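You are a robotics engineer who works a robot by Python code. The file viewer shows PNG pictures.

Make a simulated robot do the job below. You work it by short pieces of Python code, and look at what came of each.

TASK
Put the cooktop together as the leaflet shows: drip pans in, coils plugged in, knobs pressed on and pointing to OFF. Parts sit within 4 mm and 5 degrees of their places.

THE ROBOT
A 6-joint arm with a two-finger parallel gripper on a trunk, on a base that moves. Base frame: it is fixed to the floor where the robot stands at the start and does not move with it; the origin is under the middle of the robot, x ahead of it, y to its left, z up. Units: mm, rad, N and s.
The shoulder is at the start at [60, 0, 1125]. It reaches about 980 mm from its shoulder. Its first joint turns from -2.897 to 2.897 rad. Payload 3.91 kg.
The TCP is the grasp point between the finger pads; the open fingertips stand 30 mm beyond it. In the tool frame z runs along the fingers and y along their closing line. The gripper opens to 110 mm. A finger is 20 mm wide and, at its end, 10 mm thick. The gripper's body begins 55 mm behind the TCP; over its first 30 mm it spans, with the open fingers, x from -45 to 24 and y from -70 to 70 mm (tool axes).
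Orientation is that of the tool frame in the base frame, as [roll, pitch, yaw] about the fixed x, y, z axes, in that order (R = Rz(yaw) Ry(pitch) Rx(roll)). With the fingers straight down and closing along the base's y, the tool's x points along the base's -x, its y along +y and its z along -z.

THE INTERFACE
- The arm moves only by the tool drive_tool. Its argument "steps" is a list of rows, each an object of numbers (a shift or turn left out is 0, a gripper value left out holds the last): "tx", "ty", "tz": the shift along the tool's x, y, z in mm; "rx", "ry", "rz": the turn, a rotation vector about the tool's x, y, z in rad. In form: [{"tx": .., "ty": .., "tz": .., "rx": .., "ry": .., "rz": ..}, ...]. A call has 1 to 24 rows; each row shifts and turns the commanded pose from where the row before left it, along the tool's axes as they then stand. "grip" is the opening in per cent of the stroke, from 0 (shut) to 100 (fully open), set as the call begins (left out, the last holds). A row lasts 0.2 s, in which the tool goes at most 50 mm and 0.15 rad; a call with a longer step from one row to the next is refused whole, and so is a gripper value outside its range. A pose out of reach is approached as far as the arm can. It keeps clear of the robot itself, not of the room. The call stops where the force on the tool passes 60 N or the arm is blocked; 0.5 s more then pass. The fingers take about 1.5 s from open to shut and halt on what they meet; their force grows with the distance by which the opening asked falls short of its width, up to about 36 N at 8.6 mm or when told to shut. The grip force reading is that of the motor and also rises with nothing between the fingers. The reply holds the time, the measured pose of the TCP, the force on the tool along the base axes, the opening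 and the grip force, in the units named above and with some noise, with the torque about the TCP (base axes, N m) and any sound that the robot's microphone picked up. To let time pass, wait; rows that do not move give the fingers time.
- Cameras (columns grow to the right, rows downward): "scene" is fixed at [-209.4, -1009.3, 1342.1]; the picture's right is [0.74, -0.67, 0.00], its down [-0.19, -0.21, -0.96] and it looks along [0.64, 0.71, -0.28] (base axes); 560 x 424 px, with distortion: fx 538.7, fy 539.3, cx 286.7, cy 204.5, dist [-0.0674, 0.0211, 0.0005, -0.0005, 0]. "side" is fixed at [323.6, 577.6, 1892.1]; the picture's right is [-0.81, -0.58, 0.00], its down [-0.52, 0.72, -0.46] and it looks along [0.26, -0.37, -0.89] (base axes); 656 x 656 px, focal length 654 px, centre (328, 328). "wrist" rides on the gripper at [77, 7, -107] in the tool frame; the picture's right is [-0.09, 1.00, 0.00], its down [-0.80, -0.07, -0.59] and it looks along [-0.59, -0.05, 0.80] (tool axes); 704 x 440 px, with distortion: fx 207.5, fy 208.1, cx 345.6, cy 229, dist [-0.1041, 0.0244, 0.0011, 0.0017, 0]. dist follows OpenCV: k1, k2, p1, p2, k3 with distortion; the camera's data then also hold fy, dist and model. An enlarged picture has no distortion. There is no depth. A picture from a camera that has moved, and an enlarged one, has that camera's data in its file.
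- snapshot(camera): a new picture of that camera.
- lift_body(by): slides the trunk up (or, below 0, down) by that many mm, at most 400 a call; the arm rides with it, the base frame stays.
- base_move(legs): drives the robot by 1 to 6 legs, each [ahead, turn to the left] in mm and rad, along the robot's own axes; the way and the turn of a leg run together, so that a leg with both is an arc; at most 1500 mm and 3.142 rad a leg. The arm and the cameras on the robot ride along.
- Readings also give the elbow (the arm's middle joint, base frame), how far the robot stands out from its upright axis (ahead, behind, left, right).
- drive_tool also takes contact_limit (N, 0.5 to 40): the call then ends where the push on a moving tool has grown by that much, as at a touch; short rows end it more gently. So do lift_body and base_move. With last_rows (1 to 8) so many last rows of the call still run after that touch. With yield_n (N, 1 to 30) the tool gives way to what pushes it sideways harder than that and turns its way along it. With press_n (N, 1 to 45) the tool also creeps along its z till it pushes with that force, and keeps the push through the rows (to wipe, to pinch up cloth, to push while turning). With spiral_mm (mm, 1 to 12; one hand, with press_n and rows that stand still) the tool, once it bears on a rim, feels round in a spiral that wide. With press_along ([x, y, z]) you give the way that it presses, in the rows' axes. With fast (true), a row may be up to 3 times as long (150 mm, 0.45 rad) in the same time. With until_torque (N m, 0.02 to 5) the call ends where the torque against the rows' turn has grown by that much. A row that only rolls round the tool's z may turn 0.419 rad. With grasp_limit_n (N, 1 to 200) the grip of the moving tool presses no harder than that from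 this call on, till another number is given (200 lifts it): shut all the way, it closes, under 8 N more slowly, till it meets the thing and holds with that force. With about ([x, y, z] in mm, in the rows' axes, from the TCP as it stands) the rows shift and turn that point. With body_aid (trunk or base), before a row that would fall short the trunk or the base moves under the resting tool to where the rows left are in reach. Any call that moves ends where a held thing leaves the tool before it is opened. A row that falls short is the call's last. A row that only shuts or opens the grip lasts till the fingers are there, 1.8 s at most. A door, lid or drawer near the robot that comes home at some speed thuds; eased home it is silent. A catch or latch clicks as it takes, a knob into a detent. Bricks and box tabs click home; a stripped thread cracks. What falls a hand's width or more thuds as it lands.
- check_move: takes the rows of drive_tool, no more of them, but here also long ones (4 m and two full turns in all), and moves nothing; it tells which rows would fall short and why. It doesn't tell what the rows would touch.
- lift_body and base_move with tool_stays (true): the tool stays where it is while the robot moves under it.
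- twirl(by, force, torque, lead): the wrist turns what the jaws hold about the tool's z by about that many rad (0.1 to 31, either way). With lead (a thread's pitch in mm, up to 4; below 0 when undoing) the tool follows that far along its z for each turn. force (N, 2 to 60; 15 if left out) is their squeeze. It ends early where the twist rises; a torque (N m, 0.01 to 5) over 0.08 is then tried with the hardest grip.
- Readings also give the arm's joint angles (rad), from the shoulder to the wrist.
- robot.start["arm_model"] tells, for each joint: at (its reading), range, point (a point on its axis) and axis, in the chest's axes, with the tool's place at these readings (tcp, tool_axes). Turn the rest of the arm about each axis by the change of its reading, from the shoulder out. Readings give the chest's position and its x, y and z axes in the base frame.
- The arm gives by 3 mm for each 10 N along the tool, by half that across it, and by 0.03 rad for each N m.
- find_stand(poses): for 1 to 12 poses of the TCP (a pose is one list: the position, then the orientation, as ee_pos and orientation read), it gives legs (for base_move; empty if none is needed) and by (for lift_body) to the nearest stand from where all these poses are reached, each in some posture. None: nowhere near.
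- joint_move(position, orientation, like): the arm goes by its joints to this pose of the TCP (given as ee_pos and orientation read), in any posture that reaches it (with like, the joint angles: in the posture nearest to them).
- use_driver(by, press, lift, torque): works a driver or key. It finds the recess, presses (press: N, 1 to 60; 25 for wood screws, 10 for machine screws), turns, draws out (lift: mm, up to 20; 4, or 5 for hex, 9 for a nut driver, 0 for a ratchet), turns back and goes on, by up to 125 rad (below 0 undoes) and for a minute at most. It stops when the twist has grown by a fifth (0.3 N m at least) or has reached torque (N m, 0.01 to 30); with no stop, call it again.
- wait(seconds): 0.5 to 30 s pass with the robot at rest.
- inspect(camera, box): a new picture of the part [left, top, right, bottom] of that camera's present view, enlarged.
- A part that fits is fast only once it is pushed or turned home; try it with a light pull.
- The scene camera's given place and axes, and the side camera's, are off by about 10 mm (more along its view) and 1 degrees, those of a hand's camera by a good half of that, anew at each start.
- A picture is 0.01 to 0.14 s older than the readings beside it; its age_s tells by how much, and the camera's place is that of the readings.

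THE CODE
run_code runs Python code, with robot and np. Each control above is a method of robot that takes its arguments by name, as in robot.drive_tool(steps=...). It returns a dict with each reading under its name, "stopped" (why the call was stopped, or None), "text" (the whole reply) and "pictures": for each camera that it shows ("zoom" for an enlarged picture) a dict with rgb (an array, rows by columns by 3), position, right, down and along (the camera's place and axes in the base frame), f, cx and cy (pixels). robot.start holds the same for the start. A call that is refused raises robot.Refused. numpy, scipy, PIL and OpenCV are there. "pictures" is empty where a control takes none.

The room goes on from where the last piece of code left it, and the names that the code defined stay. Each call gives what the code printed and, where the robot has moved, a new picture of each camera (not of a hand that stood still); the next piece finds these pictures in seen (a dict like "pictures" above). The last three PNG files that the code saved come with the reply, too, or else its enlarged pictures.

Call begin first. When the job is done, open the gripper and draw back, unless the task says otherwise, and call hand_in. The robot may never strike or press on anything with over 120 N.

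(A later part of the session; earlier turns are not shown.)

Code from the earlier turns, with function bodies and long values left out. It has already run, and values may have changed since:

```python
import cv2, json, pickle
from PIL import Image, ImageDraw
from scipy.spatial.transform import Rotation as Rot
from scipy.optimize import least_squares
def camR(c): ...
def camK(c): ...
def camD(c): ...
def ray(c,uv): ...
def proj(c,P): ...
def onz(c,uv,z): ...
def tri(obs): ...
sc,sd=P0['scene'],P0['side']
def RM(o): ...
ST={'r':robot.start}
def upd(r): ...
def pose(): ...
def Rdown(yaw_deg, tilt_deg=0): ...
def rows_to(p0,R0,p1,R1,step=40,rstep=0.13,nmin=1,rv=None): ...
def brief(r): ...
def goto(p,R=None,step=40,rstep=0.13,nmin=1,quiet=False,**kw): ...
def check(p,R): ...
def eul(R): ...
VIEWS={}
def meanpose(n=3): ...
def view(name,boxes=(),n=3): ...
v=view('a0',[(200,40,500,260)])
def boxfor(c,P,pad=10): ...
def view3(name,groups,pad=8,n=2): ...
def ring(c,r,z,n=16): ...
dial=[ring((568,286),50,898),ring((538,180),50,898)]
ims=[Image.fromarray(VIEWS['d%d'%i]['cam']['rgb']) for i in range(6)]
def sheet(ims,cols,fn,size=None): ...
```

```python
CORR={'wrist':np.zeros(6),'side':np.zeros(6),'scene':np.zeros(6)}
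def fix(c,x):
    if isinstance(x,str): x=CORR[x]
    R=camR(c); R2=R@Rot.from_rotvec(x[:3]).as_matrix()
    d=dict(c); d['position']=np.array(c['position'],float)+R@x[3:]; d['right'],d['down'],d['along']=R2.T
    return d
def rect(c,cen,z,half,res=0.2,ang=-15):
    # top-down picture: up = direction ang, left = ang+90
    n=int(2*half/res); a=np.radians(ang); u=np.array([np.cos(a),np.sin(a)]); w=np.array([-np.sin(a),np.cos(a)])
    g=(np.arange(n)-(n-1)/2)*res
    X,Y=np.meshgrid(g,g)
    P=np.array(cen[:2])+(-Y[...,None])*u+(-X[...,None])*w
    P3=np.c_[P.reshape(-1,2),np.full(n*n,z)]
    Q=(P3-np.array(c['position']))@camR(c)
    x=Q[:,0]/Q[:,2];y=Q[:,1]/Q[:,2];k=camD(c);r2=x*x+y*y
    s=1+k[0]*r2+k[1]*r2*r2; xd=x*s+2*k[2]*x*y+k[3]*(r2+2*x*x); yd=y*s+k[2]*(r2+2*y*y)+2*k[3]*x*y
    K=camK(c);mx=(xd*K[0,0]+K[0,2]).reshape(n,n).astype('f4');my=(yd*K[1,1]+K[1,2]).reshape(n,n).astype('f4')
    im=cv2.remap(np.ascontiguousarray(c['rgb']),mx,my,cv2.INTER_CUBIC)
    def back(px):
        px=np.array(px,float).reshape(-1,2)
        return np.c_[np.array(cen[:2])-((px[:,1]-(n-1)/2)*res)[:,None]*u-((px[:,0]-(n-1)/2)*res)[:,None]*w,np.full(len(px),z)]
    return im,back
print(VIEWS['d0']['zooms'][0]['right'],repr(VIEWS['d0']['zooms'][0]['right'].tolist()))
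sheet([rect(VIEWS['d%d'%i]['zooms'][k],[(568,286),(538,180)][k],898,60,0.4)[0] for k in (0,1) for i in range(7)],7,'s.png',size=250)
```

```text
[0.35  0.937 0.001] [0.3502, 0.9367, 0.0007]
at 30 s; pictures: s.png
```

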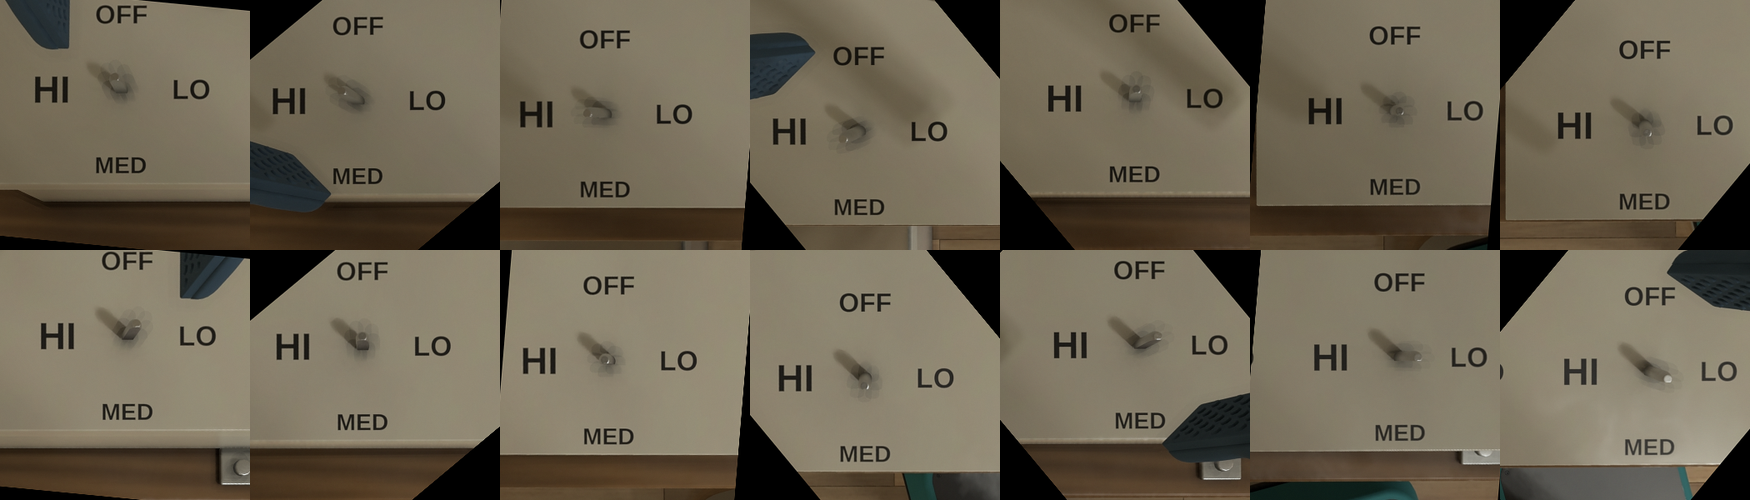

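```python
def gray(im): return cv2.cvtColor(np.ascontiguousarray(im),cv2.COLOR_RGB2GRAY).astype('f4')
im,back=rect(VIEWS['d2']['zooms'][1],(538,180),898,60,0.2)
g=gray(im); s=600/250
TPL={}
for w,(x,y) in dict(OFF=(108,36),LO=(178,111),MED=(108,187),HI=(39,111)).items():
    x=int(x*s);y=int(y*s); sub=g[y-42:y+42,x-72:x+72]
    m=sub<0.6*np.median(sub); ys,xs=np.nonzero(m)
    x0,x1,y0,y1=xs.min()+x-72,xs.max()+x-72,ys.min()+y-42,ys.max()+y-42
    TPL[w]=g[y0-8:y1+9,x0-8:x1+9]; print(w,TPL[w].shape,(x0+x1)/2,(y0+y1)/2)
def match(g,t):
    m=cv2.matchTemplate(g,t,cv2.TM_CCOEFF_NORMED); _,v,_,(x,y)=cv2.minMaxLoc(m)
    if 0<x<m.shape[1]-1 and 0<y<m.shape[0]-1:
        dx=0.5*(m[y,x-1]-m[y,x+1])/(m[y,x-1]-2*m[y,x]+m[y,x+1]);dy=0.5*(m[y-1,x]-m[y+1,x])/(m[y-1,x]-2*m[y,x]+m[y+1,x])
    else: dx=dy=0;v=0
    return (x+dx+(t.shape[1]-1)/2,y+dy+(t.shape[0]-1)/2),v
DC=[(568,286),(538,180)]
def wordobs(c0,k,corr,z,half=60):
    c=fix(c0,corr); im,back=rect(c,DC[k],z,half,0.2); g=gray(im); out=[]
    for w,t in TPL.items():
        px,v=match(g,t)
        if v>0.8: out.append(((k,w),c0,proj(c,back(px))[0],v))
    return out
ZT=898
def calib(names):
    global ZT
    obs=[]
    for n in names:
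        for k in (0,1): obs+= [o+(n,) for o in wordobs(VIEWS[n]['zooms'][k],k,CORR['wrist'],ZT)]
    keys=sorted(set(o[0] for o in obs))
    x0=np.r_[CORR['wrist'],ZT,np.concatenate([onz(fix(o[1],'wrist'),o[2],ZT)[0,:2] for o in [next(o for o in obs if o[0]==k) for k in keys]])]
    def res(x):
        out=[]
        for key,c,uv,v,n in obs:
            i=keys.index(key); out.append(onz(fix(c,x[:6]),uv,x[6])[0,:2]-x[7+2*i:9+2*i])
        return np.r_[np.concatenate(out),x[:3]/0.01*0.1,x[3:6]/6*0.1]
    s=least_squares(res,x0,x_scale=np.r_[[.01]*3,[5]*(len(x0)-3)])
    CORR['wrist']=s.x[:6];ZT=s.x[6]
    e=s.fun[:-6].reshape(-1,2)
    cov=np.linalg.inv(s.jac.T@s.jac)*np.mean(e**2)
    print(len(obs),'rms',np.sqrt(np.mean(e**2)),'corr',s.x[:7],'sd',np.sqrt(np.diag(cov))[:7])
    for n in names: print(n,e[[o[4]==n for o in obs]].mean(0),e[[o[4]==n for o in obs]].std(0),sum(o[4]==n for o in obs))
    return {k:s.x[7+2*i:9+2*i] for i,k in enumerate(keys)}
W=calib(['d%d'%i for i in range(7)])
W=calib(['d%d'%i for i in range(7)])
print(W)
```

```text
OFF (60, 137) 261.0 84.5
LO (63, 101) 429.0 265.0
MED (53, 134) 260.5 447.0
HI (78, 94) 93.5 265.5
55 rms 0.6924340895741433 corr [ -0.018   0.035  -0.043  -7.754   0.299 -27.452 916.826] sd [ 0.004  0.032  0.042  4.986 12.761 17.244 21.853]
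d0 [ 1.248 -0.196] [0.148 0.077] 7
d1 [-0.287 -0.244] [0.116 0.15 ] 8
d2 [ 0.489 -0.847] [0.162 0.333] 8
d3 [-0.363  0.539] [0.16  0.301] 8
d4 [-0.543  1.363] [0.232 0.258] 8
d5 [0.206 0.135] [0.145 0.136] 8
d6 [-0.594 -0.776] [0.171 0.073] 8
52 rms 0.6782454208984953 corr [ -0.016   0.021  -0.024  -5.415   0.504 -25.658 917.737] sd [ 0.005  0.032  0.042  4.909 13.056 17.791 22.333]
d0 [ 1.182 -0.128] [0.106 0.156] 8
d1 [-0.429 -0.165] [0.054 0.214] 8
d2 [ 0.467 -0.753] [0.214 0.295] 8
d3 [-0.358  0.479] [0.076 0.254] 6
d4 [-0.642  1.509] [0.139 0.211] 6
d5 [0.158 0.183] [0.159 0.221] 8
d6 [-0.629 -0.628] [0.127 0.174] 8
{(0, 'HI'): array([579.67 , 319.654]), (0, 'LO'): array([564.337, 253.216]), (0, 'MED'): array([536.314, 294.833]), (0, 'OFF'): array([608.03 , 277.679]), (1, 'HI'): array([553.686, 208.146]), (1, 'LO'): array([538.352, 141.694]), (1, 'MED'): array([510.233, 183.496]), (1, 'OFF'): array([581.885, 166.369])}
at 30 s; pictures: none, as the robot has not moved
```

```python
def Rt(yaw,ty=0,tx=0): return Rdown(yaw,ty)@Rot.from_euler('x',tx,degrees=True).as_matrix()
goto((555,233,1030),Rdown(-60),quiet=True)
for i,(yaw,p,ty,tx) in enumerate([(-15,(555,233,1000),25,0),(-15,(555,233,1000),-25,0),(-15,(555,200,1010),0,25),(-15,(555,266,1010),0,-25),(-15,(575,233,1100),0,0),(-15,(600,220,975),0,0)]):
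    R=Rt(yaw,ty,tx)
    t=check(p,R)
    if 'every row' not in t: print(t); continue
    goto(p,R)
    view3('e%d'%i,dial)
goto((625,80,990),Rdown(-15),grip=0)
goto((625,80,945),Rdown(-15))
r=goto((625,80,915),Rdown(-15),step=2,contact_limit=2)
r=upd(robot.wait(seconds=0.5));brief(r)
```

```text
t=34.4 p=[ 553.7  234.2 1001.3] yaw=-15.08 z=[-0.405  0.11  -0.908] F=[-0.7 -0.1  0.8] M=[-0.03 -0.01  0.  ] gap=109.8 ff=0.0 stop=None
t=37.2 p=[ 554.3  232.9 1001.6] yaw=-14.96 z=[ 0.407 -0.112 -0.906] F=[-0.8 -0.8 -0.1] M=[-0.01  0.01 -0.01] gap=109.8 ff=0.0 stop=None
t=39.7 p=[ 554.7  200.5 1009.4] yaw=-14.42 z=[-0.109 -0.405 -0.908] F=[ 0.1 -0.8  0.2] M=[-0.01  0.02  0.01] gap=109.8 ff=0.0 stop=None
t=42.6 p=[ 557.1  265.1 1007.5] yaw=-14.82 z=[ 0.11   0.406 -0.907] F=[ 0.5 -1.2 -0.4] M=[-0.01  0.02  0.  ] gap=109.8 ff=0.1 stop=None
t=44.8 p=[ 575.3  234.6 1101.3] yaw=-15.39 z=[-0.001 -0.004 -1.   ] F=[ 0.2  0.4 -0.2] M=[-0.02  0.01  0.01] gap=109.8 ff=0.0 stop=None
t=47.0 p=[599.3 217.8 974.8] yaw=-14.82 z=[-0.     0.007 -1.   ] F=[0.  0.4 0.8] M=[ 0.    0.02 -0.02] gap=109.8 ff=0.1 stop=None
t=49.3 p=[624.6  82.  989.2] yaw=-14.93 z=[ 0.002 -0.006 -1.   ] F=[0.7 1.2 0.7] M=[-0.02  0.02 -0.01] gap=14.1 ff=0.1 stop=None
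t=50.2 p=[624.9  79.5 944.4] yaw=-15.10 z=[-0.004  0.002 -1.   ] F=[ 0.3 -1.   0.1] M=[-0.02 -0.03 -0.02] gap=0.0 ff=25.7 stop=None
t=51.7 p=[624.7  78.4 940.6] yaw=-15.10 z=[-0.002  0.001 -1.   ] F=[-0.8  0.6  1.3] M=[0.02 0.02 0.02] gap=0.0 ff=26.5 stop=stopped in row 5: the force on the tool changed by as much as was asked; the commanded pose now lies on the row's line, as far along as the tool got
t=52.2 p=[624.7  78.4 940.6] yaw=-15.10 z=[-0.002  0.001 -1.   ] F=[ 0.3 -0.2  0.2] M=[ 0.01 -0.01  0.01] gap=0.0 ff=26.2 stop=None
at 52 s; pictures: scene, wrist, side, 118_zoom.png, 124_zoom.png, 125_zoom.png
```

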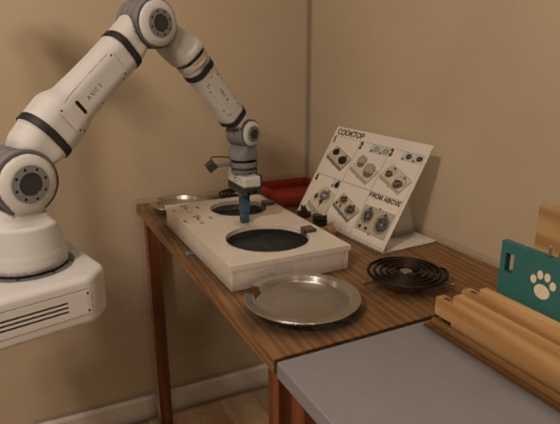

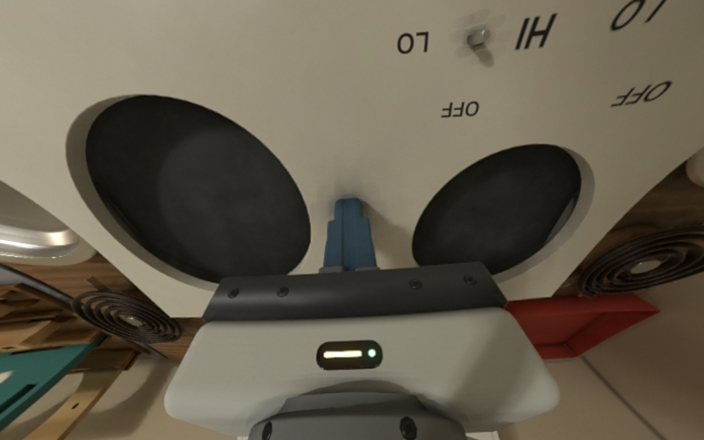

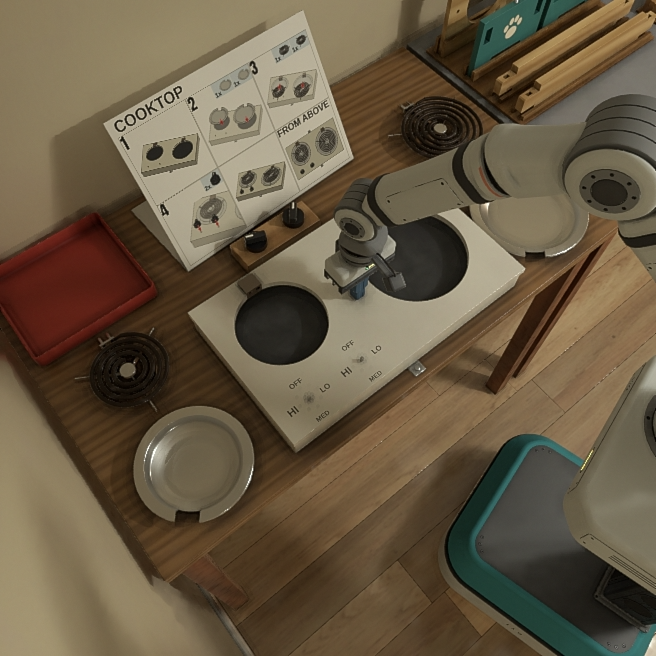

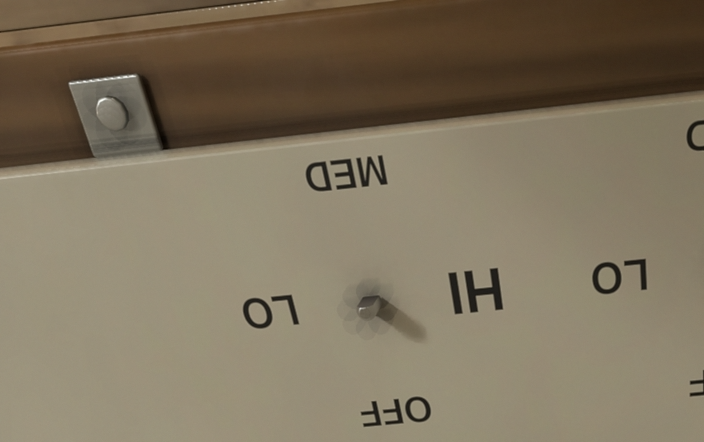

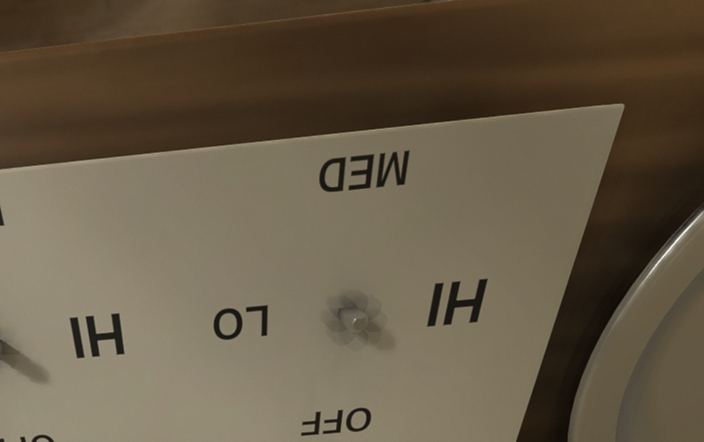

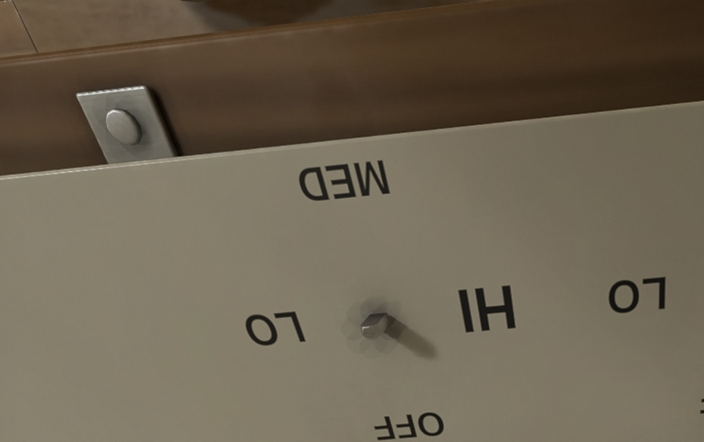

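```python
CORR['wrist']=np.zeros(6);ZT=900
names=['d%d'%i for i in range(7)]+['e%d'%i for i in range(6)]
W=calib(names);W=calib(names)
print(W)
r=goto((625,80,920),Rdown(-15),step=1.5,contact_limit=4)
r=upd(robot.wait(seconds=1));brief(r)
print(r['text'])
vt=view('touch',[(290,170,410,245)])
```

```text
99 rms 0.6885992267833846 corr [ -0.008   0.003  -0.     -2.557  -3.822  -9.313 912.383] sd [0.002 0.002 0.002 0.519 0.548 0.516 0.599]
d0 [ 0.843 -0.372] [0.079 0.085] 8
d1 [-0.757 -0.599] [0.194 0.384] 8
d2 [ 0.605 -1.023] [0.053 0.193] 8
d3 [-0.358  0.331] [0.045 0.152] 8
d4 [-0.999  1.742] [0.124 0.168] 8
d5 [-0.13  -0.155] [0.049 0.11 ] 8
d6 [-0.707 -0.566] [0.047 0.147] 8
e0 [0.216 0.968] [0.074 0.088] 6
e1 [0.399 0.054] [0.132 0.115] 6
e2 [ 0.468 -0.283] [0.113 0.191] 8
e3 [ 0.55  -0.919] [0.1   0.256] 7
e4 [0.323 0.333] [0.123 0.221] 8
e5 [-0.232  0.629] [0.099 0.131] 8
96 rms 0.6912509322808521 corr [ -0.008   0.002  -0.     -2.485  -3.794  -9.463 912.353] sd [0.002 0.002 0.002 0.53  0.567 0.545 0.611]
d0 [ 0.861 -0.387] [0.086 0.085] 8
d1 [-0.739 -0.604] [0.18  0.381] 8
d2 [ 0.62  -1.022] [0.047 0.192] 8
d3 [-0.353  0.337] [0.049 0.162] 8
d4 [-0.982  1.715] [0.109 0.168] 8
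d5 [-0.124 -0.161] [0.056 0.108] 8
d6 [-0.709 -0.581] [0.057 0.159] 8
e0 [0.255 0.953] [0.083 0.089] 6
e1 [0.41  0.033] [0.127 0.1  ] 6
e2 [ 0.483 -0.269] [0.096 0.195] 7
e3 [ 0.54  -0.946] [0.118 0.266] 6
e4 [0.302 0.324] [0.122 0.203] 8
e5 [-0.233  0.668] [0.117 0.133] 7
{(0, 'HI'): array([581.017, 314.466]), (0, 'LO'): array([564.597, 251.981]), (0, 'MED'): array([538.956, 292.298]), (0, 'OFF'): array([606.291, 274.262]), (1, 'HI'): array([553.23 , 209.695]), (1, 'LO'): array([536.795, 146.872]), (1, 'MED'): array([511.157, 187.302]), (1, 'OFF'): array([578.513, 169.336])}
t=53.4 p=[624.8  78.4 940.6] yaw=-15.10 z=[-0.004  0.002 -1.   ] F=[ 0.4 -0.5  1.4] M=[ 0.   -0.03 -0.02] gap=0.0 ff=25.8 stop=stopped in row 3: the force on the tool changed by as much as was asked; the commanded pose now lies on the row's line, as far along as the tool got
t=54.4 p=[624.8  78.4 940.6] yaw=-15.10 z=[-0.004  0.002 -1.   ] F=[-0.6  0.3  0.9] M=[-0.01  0.04  0.04] gap=0.0 ff=25.2 stop=None
time_s: 54.4
ee_pos: [624.8, 78.4, 940.6]
orientation: [3.141, -0.004, 2.878]
force: [-0.6, 0.3, 0.9]
mean force: [-0.3, -0.28, 0.83]
moment: [-0.01, 0.04, 0.04]
finger_gap: 0.0
finger_force: 25.2
joint angles: [-0.138, 0.735, 0.0, 1.677, 0.002, 0.731, 0.401]
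elbow: [353.5, 40.4, 1397.6]
trunk travel left (down, up): [-550.0, 60.0]
robot x, y, heading: [1.3, 4.0, -0.001]
stands out: [677.0, 260.0, 263.0, 263.0]
chest position: [0.2, -0.6, 1124.4]
chest axes: [[1.0, 0.0, -0.0001], [0.0, 1.0, 0.0], [0.0001, 0.0, 1.0]]
at 56 s; pictures: scene, wrist, side, 137_zoom.png
```

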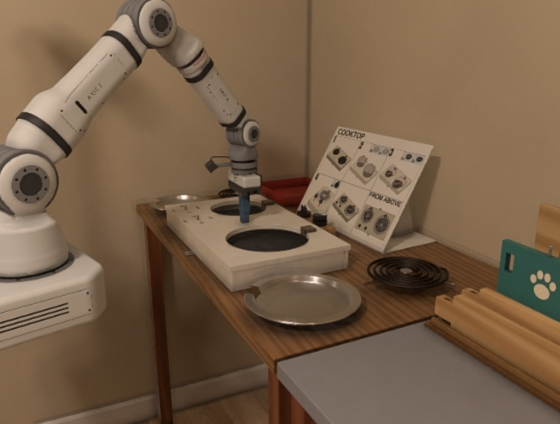

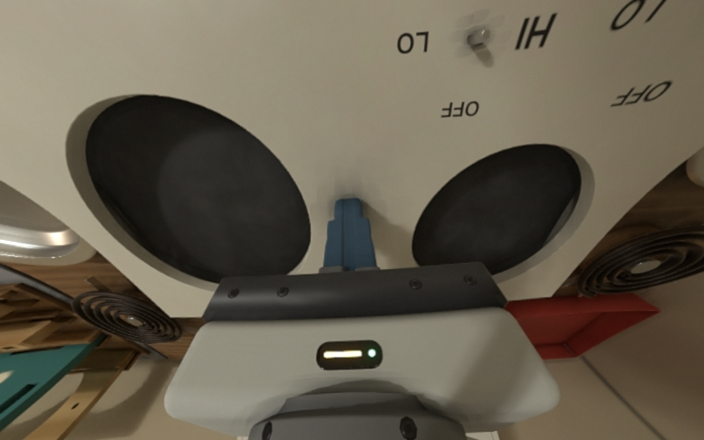

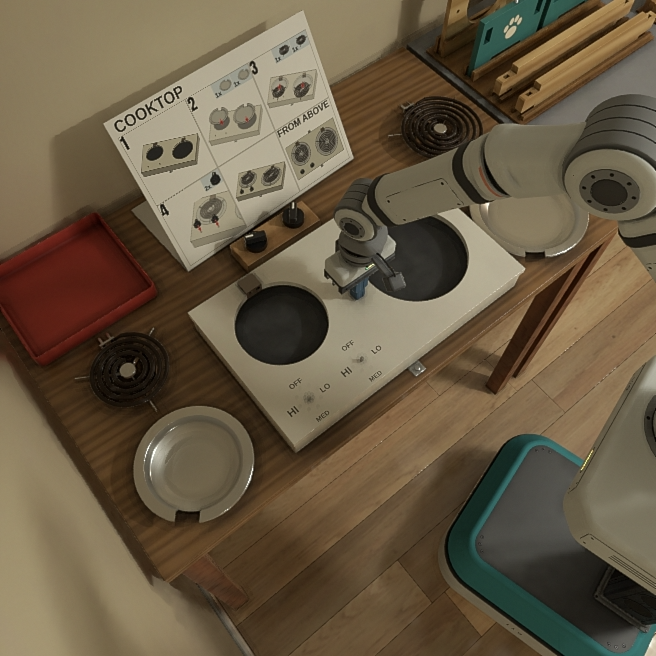

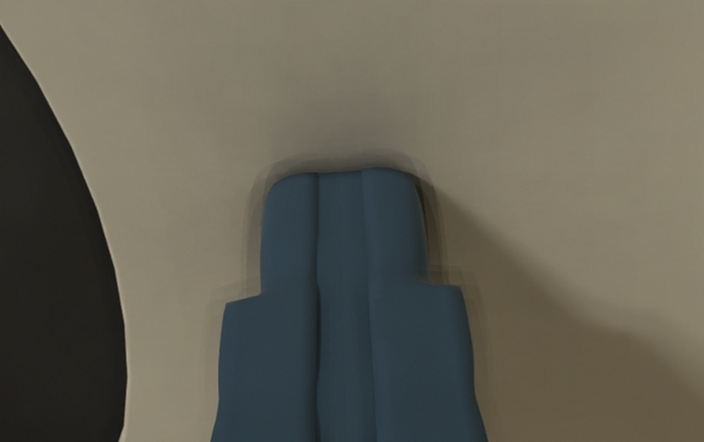

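```python
goto((625,80,1000),Rdown(-15))
def calib2(names,ZT=910.8):
    obs=[]
    for n in names:
        for k in (0,1): obs+= [o+(n,) for o in wordobs(VIEWS[n]['zooms'][k],k,CORR['wrist'],ZT)]
    keys=sorted(set(o[0] for o in obs)); nk=len(keys)
    x0=np.r_[CORR['wrist'],np.concatenate([W[k] for k in keys]),np.zeros(6*len(names))]
    def res(x):
        out=[];pv=x[6+2*nk:].reshape(-1,6)
        for key,c,uv,v,n in obs:
            i=keys.index(key); out.append((onz(fix(c,x[:6]+pv[names.index(n)]),uv,ZT)[0,:2]-x[6+2*i:8+2*i])/0.06)
        return np.r_[np.concatenate(out),x[:3]/0.01,x[3:6]/6,(pv[:,:3]/0.002).ravel(),(pv[:,3:]/0.6).ravel()]
    s=least_squares(res,x0,x_scale='jac')
    CORR['wrist']=s.x[:6]
    print('rms',np.sqrt(np.mean(s.fun[:2*len(obs)]**2))*0.06,s.x[:3]*1000,s.x[3:6],np.sqrt(np.diag(np.linalg.inv(s.jac.T@s.jac)))[:6]*[1000,1000,1000,1,1,1])
    print(s.x[6+2*nk:].reshape(-1,6)*[1000,1000,1000,1,1,1])
    return {k:s.x[6+2*i:8+2*i] for i,k in enumerate(keys)}
W=calib2(names);print(W)
for k in (0,1): print(k,np.mean([W[(k,w)] for w in TPL],0))
d=np.mean([W[(0,w)]-W[(1,w)] for w in TPL],0);print(np.linalg.norm(d),np.degrees(np.arctan2(d[1],d[0]))-90)
def draw(c,items,fn=None,scale=1):
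    im=Image.fromarray(np.asarray(c['rgb']).copy())
    if scale!=1: im=im.resize((int(im.width*scale),int(im.height*scale)),Image.BICUBIC)
    D=ImageDraw.Draw(im)
    for P,col,kind in items:
        uv=(proj(c,P)+0.5)*scale-0.5
        if kind=='l': D.line([tuple(x) for x in uv],fill=col,width=1)
        elif kind=='c': D.line([tuple(x) for x in np.r_[uv,uv[:1]]],fill=col,width=1)
        else:
            for x,y in uv: D.line([(x-4,y),(x+4,y)],fill=col);D.line([(x,y-4),(x,y+4)],fill=col)
    if fn: im.save(fn)
    return im
def T(v,P): return v['p']+np.array(P,float).reshape(-1,3)@v['R'].T
c=fix(vt['zooms'][0],'wrist')
draw(c,[(T(vt,[(10,0,-20),(10,0,30),(10,10,30),(10,-10,30)]),'red','l'),(T(vt,[(10,0,0),(0,0,0)]),'yellow','p')],'s.png')
```

```text
t=56.8 p=[625.2  80.9 999.7] yaw=-15.10 z=[-0.002  0.001 -1.   ] F=[ 0.3 -0.7 -0.8] M=[0.01 0.   0.01] gap=0.0 ff=26.1 stop=None
rms 0.016071035460550588 [-8.704  3.963  2.262] [-3.073 -4.372 -9.827] [0.763 1.817 2.297 0.324 0.305 0.862]
[[ 0.743  0.263 -1.522  0.12  -0.664 -0.366]
 [-0.242 -0.05   0.634  0.281  0.86  -0.663]
 [-1.827  1.065  0.158  0.662  0.335 -0.327]
 [ 1.164 -0.491 -0.036 -0.061 -0.189  0.074]
 [-1.05  -0.11   0.981  0.21   1.415  0.471]
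 [ 0.34  -0.038  1.095 -0.007 -0.127  0.003]
 [-0.129  1.184  0.208 -0.313 -0.811 -0.755]
 [-0.509 -1.103 -1.066 -0.581  0.25   0.546]
 [ 0.886 -0.34   0.792 -0.195 -0.124 -0.982]
 [ 0.67   0.179 -0.973  0.449 -0.494  0.334]
 [ 0.647  1.035  0.244  0.099 -0.766  0.478]
 [ 0.572 -1.104  0.86  -0.4    0.19   0.236]
 [-1.612 -0.33  -1.285 -0.294  0.08   0.852]]
{(0, 'HI'): array([581.35 , 315.172]), (0, 'LO'): array([564.663, 252.117]), (0, 'MED'): array([538.903, 292.8  ]), (0, 'OFF'): array([606.822, 274.52 ]), (1, 'HI'): array([553.199, 209.42 ]), (1, 'LO'): array([536.519, 146.381]), (1, 'MED'): array([510.763, 187.056]), (1, 'OFF'): array([578.653, 168.79 ])}
0 [572.935 283.652]
1 [544.783 177.912]
109.42366681853626 -14.90804276983775
at 57 s; pictures: scene, wrist, side, s.png
```

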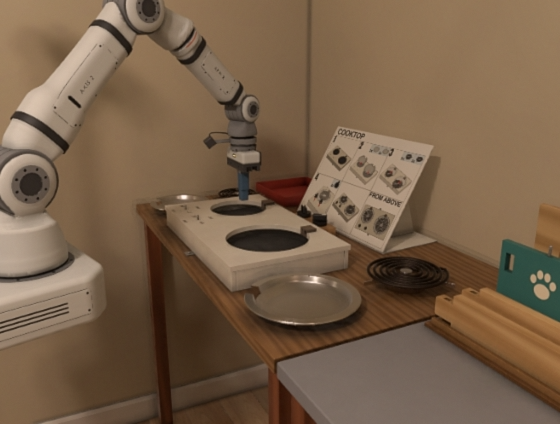

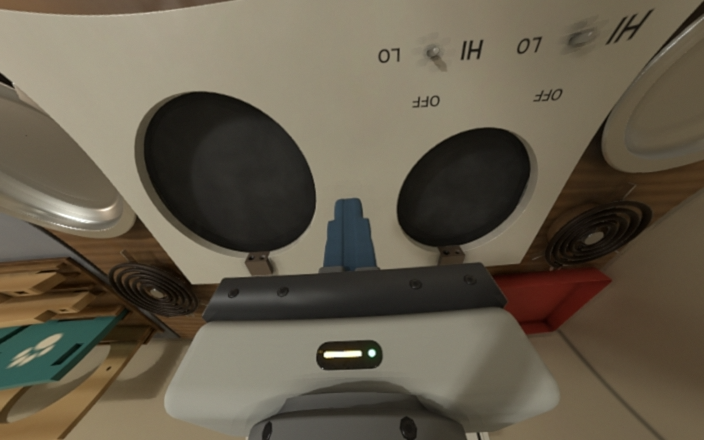

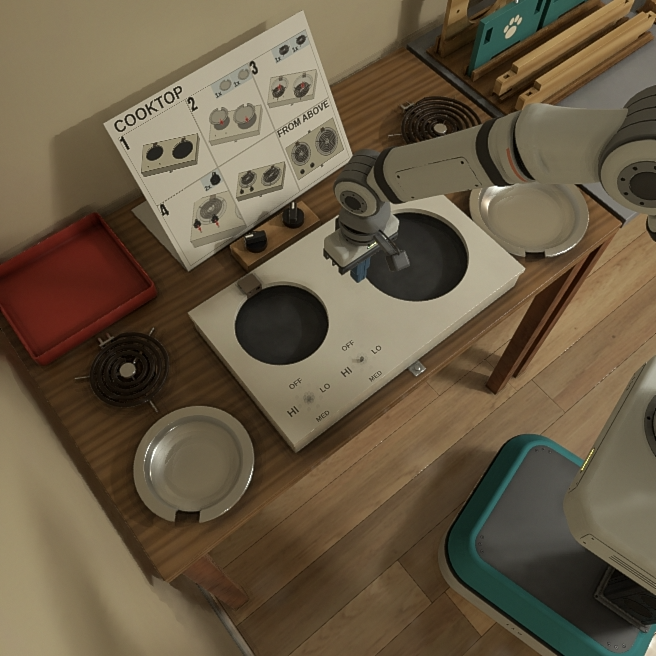

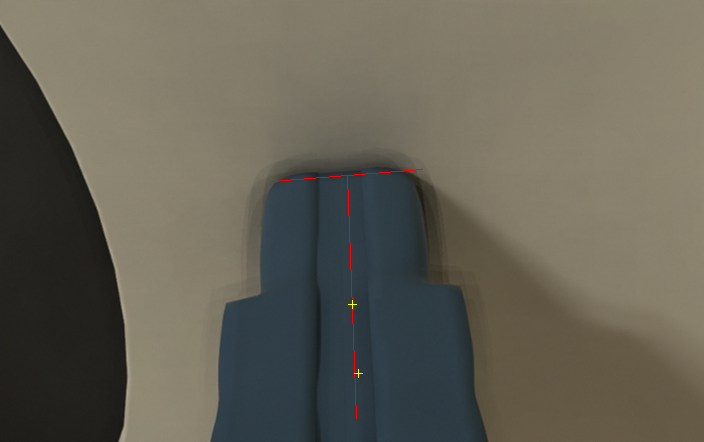

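```python
ZT=910.6; ANG=-14.9
U=np.array([np.cos(np.radians(ANG)),np.sin(np.radians(ANG)),0]);Wv=np.array([-U[1],U[0],0]);Z=np.array([0,0,1.])
HB=np.array([585,-50,ZT]);HS=np.array([693,197,ZT])
for nm,H,r_ in [('B',HB,95),('S',HS,78)]:
    goto(H+U*50+Z*110,Rdown(-15),grip=100)
    view3('h'+nm+'0',[ring(H,r_+15,ZT),ring(H+U*(r_+10),30,ZT+5)])
    goto(H+U*10+Z*55,Rt(-15,-25))
    view3('h'+nm+'1',[ring(H+U*(r_+10),30,ZT+5)])
    goto(H+U*10+Z*110,Rdown(-15),quiet=True)
sheet([VIEWS['h'+n+'0']['zooms'][0]['rgb'] for n in 'BS']+[VIEWS['h'+n+'0']['zooms'][1]['rgb'] for n in 'BS']+[VIEWS['h'+n+'1']['zooms'][0]['rgb'] for n in 'BS'],2,'s.png')
```

```text
t=58.3 p=[ 633.9  -65.6 1019.2] yaw=-14.64 z=[ 0.008 -0.001 -1.   ] F=[-0.4 -0.2 -0.5] M=[ 0.02 -0.02  0.03] gap=110.0 ff=0.1 stop=None
t=60.8 p=[595.  -50.4 967.2] yaw=-15.25 z=[ 0.405 -0.113 -0.907] F=[ 0.1  0.2 -0.2] M=[ 0.01 -0.01 -0.02] gap=110.0 ff=0.3 stop=None
t=64.9 p=[ 743.2  185.5 1018.4] yaw=-14.87 z=[-0.002 -0.001 -1.   ] F=[-0.8 -0.5 -0.7] M=[0.   0.   0.01] gap=110.0 ff=0.0 stop=None
t=67.2 p=[701.6 194.5 966.6] yaw=-15.29 z=[ 0.401 -0.11  -0.909] F=[0.1 0.7 0. ] M=[ 0.   -0.02  0.  ] gap=110.0 ff=0.0 stop=None
at 69 s; pictures: scene, wrist, side, s.png
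```

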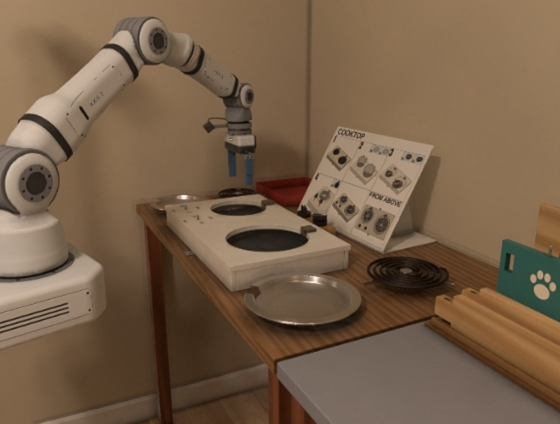

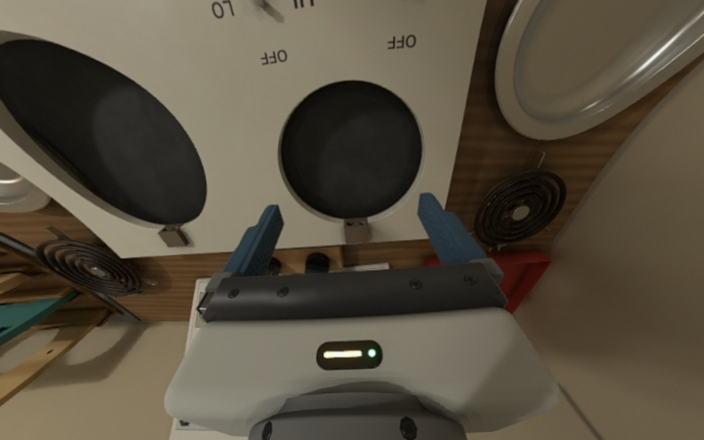

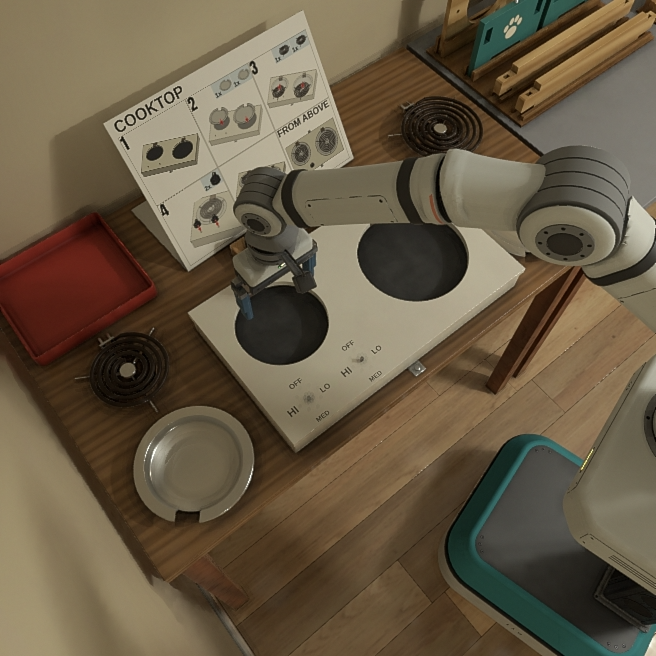

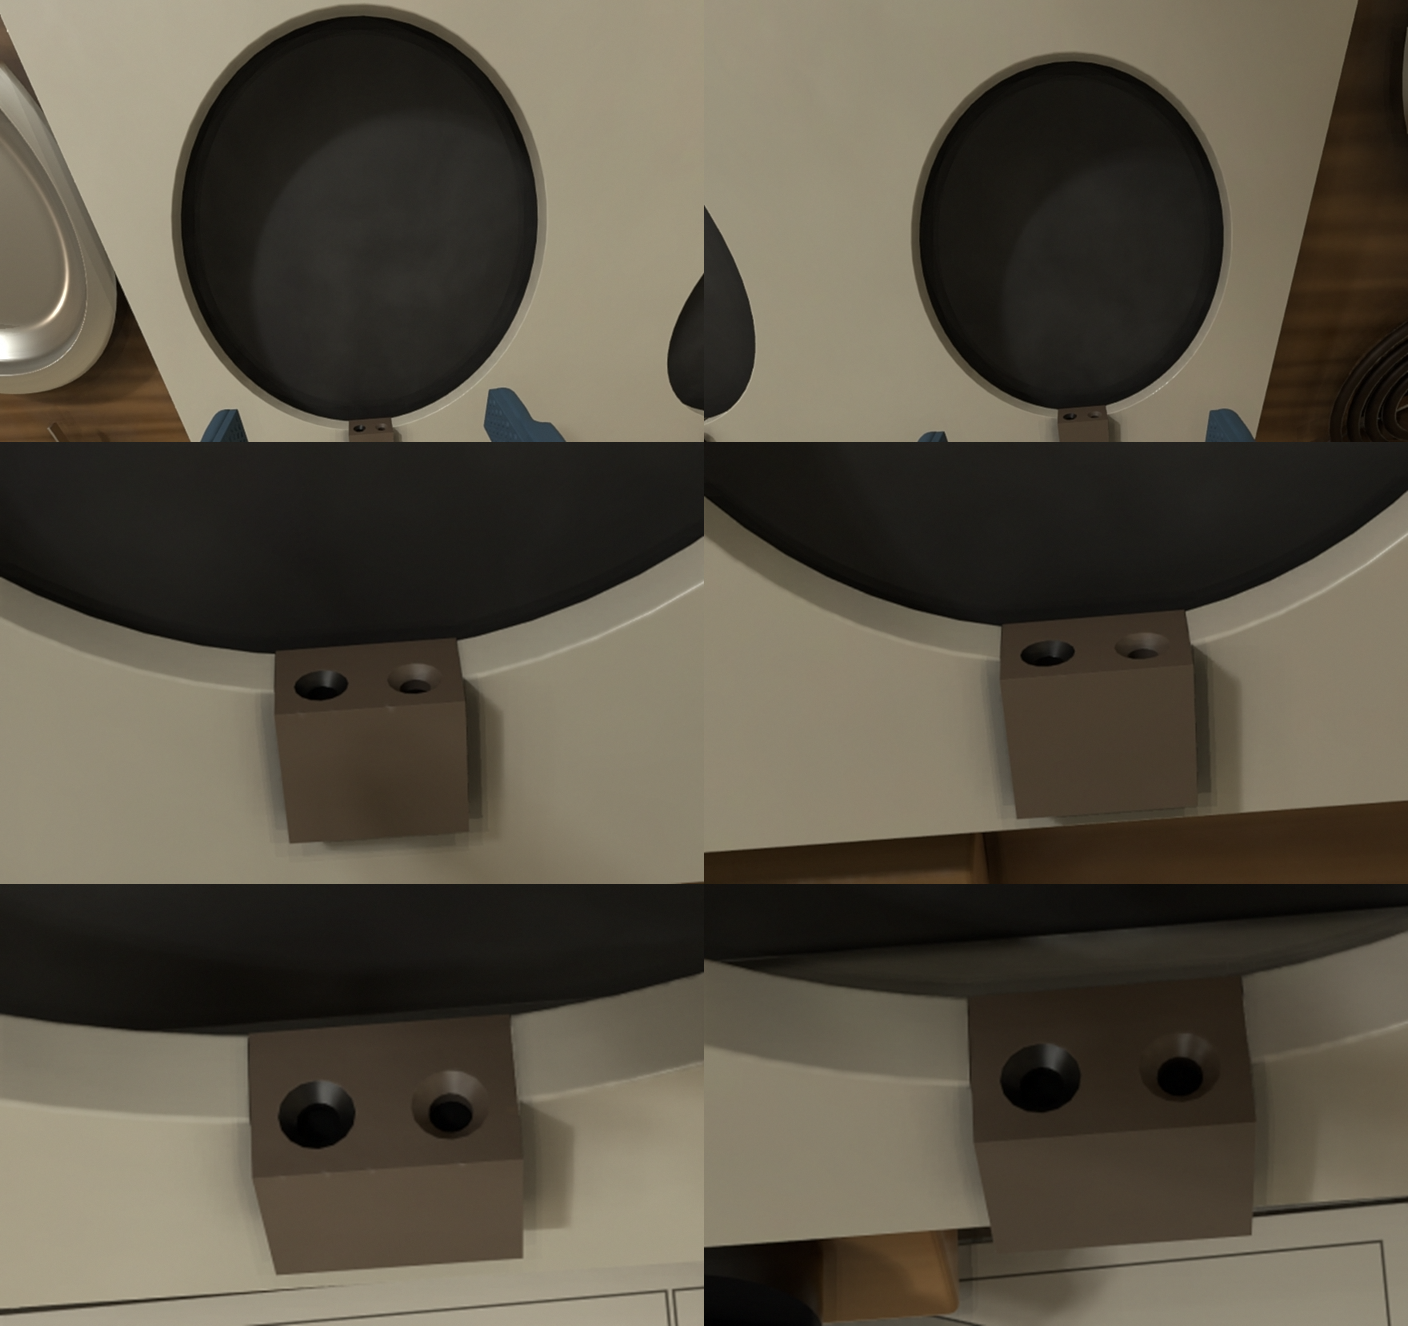

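```python
def ZC(n,k): return fix(VIEWS[n]['zooms'][k],'wrist')
def CF(P): 
    P=np.array(P,float); return np.stack([P@U,P@Wv,P[...,2]],-1)
def FC(q):
    q=np.array(q,float); return q[...,0:1]*U+q[...,1:2]*Wv+q[...,2:3]*Z
def fitcircle(P):
    P=np.array(P)[:,:2]
    f=lambda x:np.linalg.norm(P-x[:2],axis=1)-x[2]
    s=least_squares(f,np.r_[P.mean(0),np.linalg.norm(P-P.mean(0),axis=1).mean()],loss='soft_l1',f_scale=0.2)
    return s.x,np.median(np.abs(s.fun))
def radial_edges(c,cen,z,r0,r1,sign=0,angs=None,step=0.1,sig=3):
    g=gray(c['rgb']); out=[]
    from scipy.ndimage import map_coordinates,gaussian_filter1d
    if angs is None: angs=np.arange(0,360,4)
    rs=np.arange(r0,r1,step)
    for a in np.radians(angs):
        P=np.c_[cen[0]+rs*np.cos(a),cen[1]+rs*np.sin(a),np.full(len(rs),z)]
        uv=proj(c,P)
        if uv.min()<1 or uv[:,0].max()>g.shape[1]-2 or uv[:,1].max()>g.shape[0]-2: continue
        pr=gaussian_filter1d(map_coordinates(g,[uv[:,1],uv[:,0]],order=1),sig,order=1)
        pr=np.abs(pr) if sign==0 else pr*sign
        i=np.argmax(pr)
        if 2<i<len(rs)-3: out.append(P[i])
    return np.array(out)
for nm,H,r_ in [('B',HB,95),('S',HS,78)]:
    c=ZC('h'+nm+'0',0)
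    E=radial_edges(c,H,ZT-10,r_-20,r_+15,1); x,e=fitcircle(E); print(nm,'lower edge at -10',x,e)
    E=radial_edges(c,x,ZT,x[2]-1.5,x[2]+4,1,angs=np.arange(70,290,3)); x2,e=fitcircle(E); print(nm,'upper',x2,e,CF([x2[0],x2[1],ZT]))
    draw(c,[(ring(x2,x2[2],ZT,90),'red','p')],'s%s.png'%nm,scale=1.5)
pts={'B':dict(h1=[(321,685-442),(317,1114-884)],h2=[(414,679-442),(450,1105-884)],t1=[(275,714-442),(252,1178-884)],t2=[(464,701-442),(522,1160-884)],b1=[(289,843-442),(277,1274-884)],b2=[(469,831-442),(522,1257-884)],l1=[(275,651-442),(248,1035-884)],l2=[(456,638-442),(510,1015-884)]),
'S':dict(h1=[(1047.5-704,653-442),(1040.5-704,1078-884)],h2=[(1141.5-704,646-442),(1180-704,1068-884)],t1=[(1001-704,678-442),(974-704,1141-884)],t2=[(1191-704,664-442),(1254-704,1121-884)],b1=[(1017-704,818-442),(993-704,1252-884)],b2=[(1197-704,806-442),(1252-704,1234-884)],l1=[(1001-704,624-442),(967-704,997-884)],l2=[(1184-704,610-442),(1241-704,976-884)])}
for nm in 'BS':
    for k,(a,b) in pts[nm].items():
        p,e=tri([(ZC('h'+nm+'0',1),a),(ZC('h'+nm+'1',0),b)]); print(nm,k,CF(p),e)
```

```text
B lower edge at -10 [590.185 -53.342 101.192] 0.5663436407144502
B upper [591.365 -54.309 102.574] 0.5330039420221766 [585.446  99.576 910.6  ]
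S lower edge at -10 [696.242 200.246  79.681] 0.10818517102364211
S upper [696.288 200.085  80.341] 0.02973052733173631 [621.428 372.396 910.6  ]
B h1 [683.85   94.785 910.874] [0.3, 0.3]
B h2 [684.001 110.533 910.911] [0.3, 0.3]
B t1 [683.643  86.98  918.827] [0.2, 0.2]
B t2 [683.681 118.32  919.02 ] [0.3, 0.3]
B b1 [711.626  86.874 918.528] [0.5, 0.5]
B b2 [711.739 118.44  918.507] [0.2, 0.2]
B l1 [683.547  86.852 899.489] [0.4, 0.4]
B l2 [683.722 118.543 899.397] [0.3, 0.3]
S h1 [701.091 364.623 908.934] [0.2, 0.2]
S h2 [701.208 380.592 908.939] [0.2, 0.2]
S t1 [700.839 356.829 916.768] [0.3, 0.3]
S t2 [701.111 388.314 916.717] [0.1, 0.1]
S b1 [729.061 356.498 916.597] [0.4, 0.4]
S b2 [729.516 388.608 916.437] [0.1, 0.1]
S l1 [700.95  356.461 897.078] [0.2, 0.2]
S l2 [701.223 388.67  896.948] [0.2, 0.2]
at 69 s; pictures: sB.png, sS.png
```

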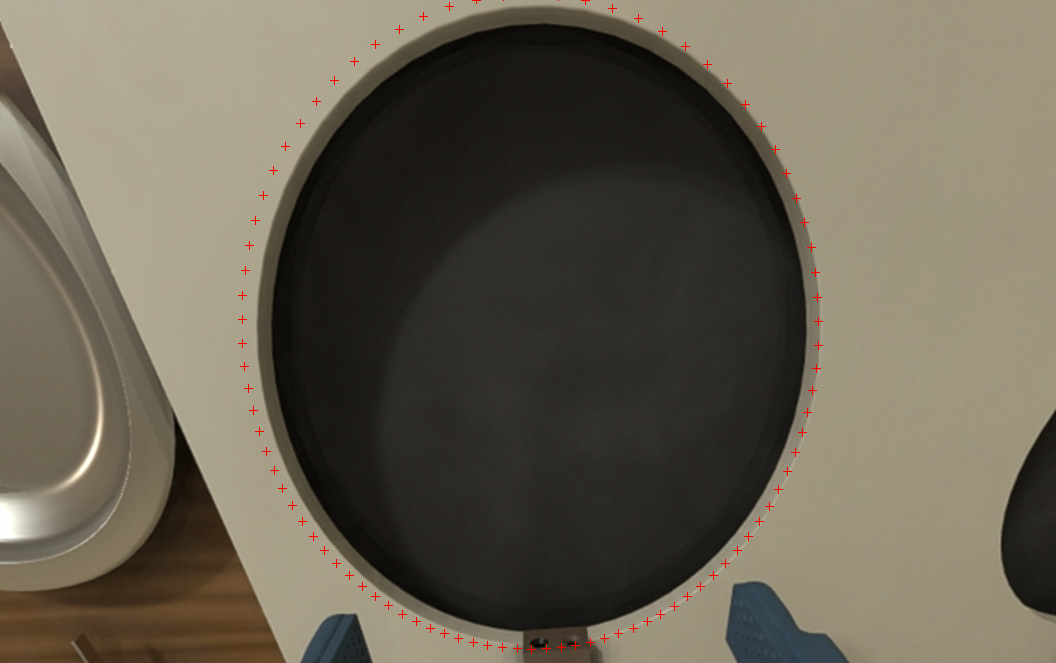

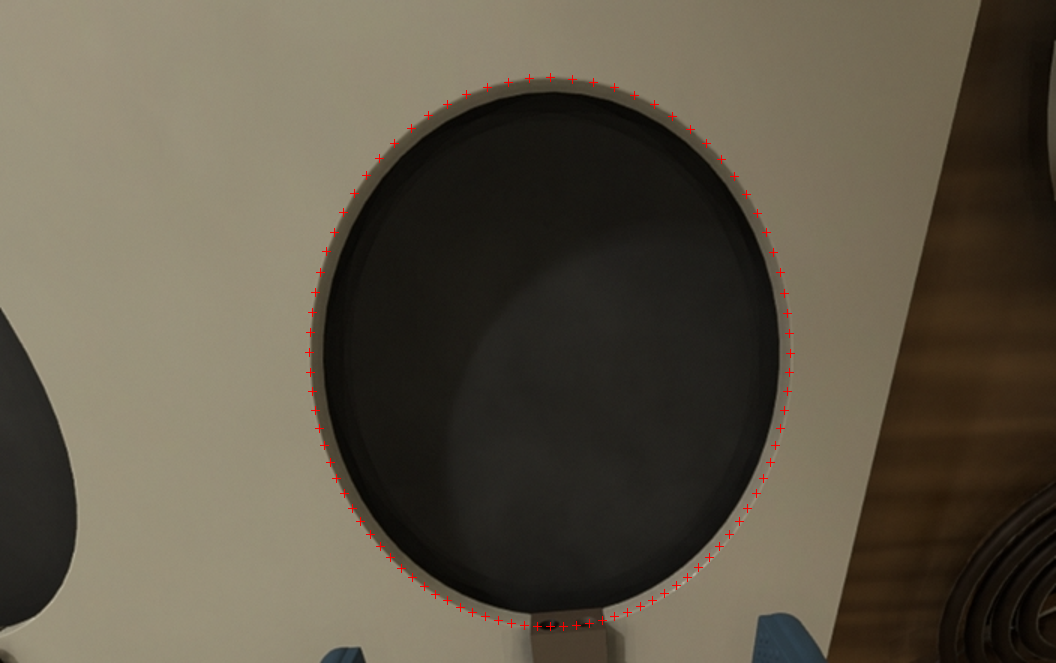

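```python
c=ZC('hB0',0)
x=np.array([590,-51,99.5])
E=radial_edges(c,x,ZT-12,x[2]-5,x[2]+3,1); x,e=fitcircle(E); print('lower',x,e)
E=radial_edges(c,x,ZT,x[2]-2,x[2]+2,1,angs=np.arange(70,290,3)); x2,e=fitcircle(E); print('upper',x2,e,CF([x2[0],x2[1],ZT]))
HB=np.array([x2[0],x2[1],ZT]);RB=x2[2];HS=np.array([696.29,200.09,ZT]);RS=80.3
goto((620,0,1050),Rdown(-15),quiet=True)
PB=np.array([462,-285,880.])
goto(PB+U*60+Z*150,Rdown(-15))
view3('pB0',[ring(PB,130,878)])
goto(PB+U*0+Z*110,Rdown(-105))
view3('pB1',[ring(PB,130,878),ring((405,-200),40,878)])
sheet([VIEWS['pB0']['zooms'][0]['rgb']]+[z['rgb'] for z in VIEWS['pB1']['zooms']],2,'s.png')
```

```text
lower [591.962 -51.551 100.167] 0.1093897153632497
upper [591.926 -51.737 100.253] 0.03292445510837183 [585.326 102.206 910.6  ]
t=73.1 p=[ 519.8 -303.2 1030. ] yaw=-14.93 z=[-0.002 -0.001 -1.   ] F=[-0.1 -0.2  0.5] M=[ 0.   -0.03 -0.02] gap=110.0 ff=0.0 stop=None
t=77.0 p=[ 460.8 -286.2  990.7] yaw=-104.89 z=[-0.002 -0.002 -1.   ] F=[ 0.  -0.2  0.3] M=[ 0.01 -0.01  0.04] gap=110.0 ff=0.0 stop=None
at 78 s; pictures: scene, wrist, side, s.png
```

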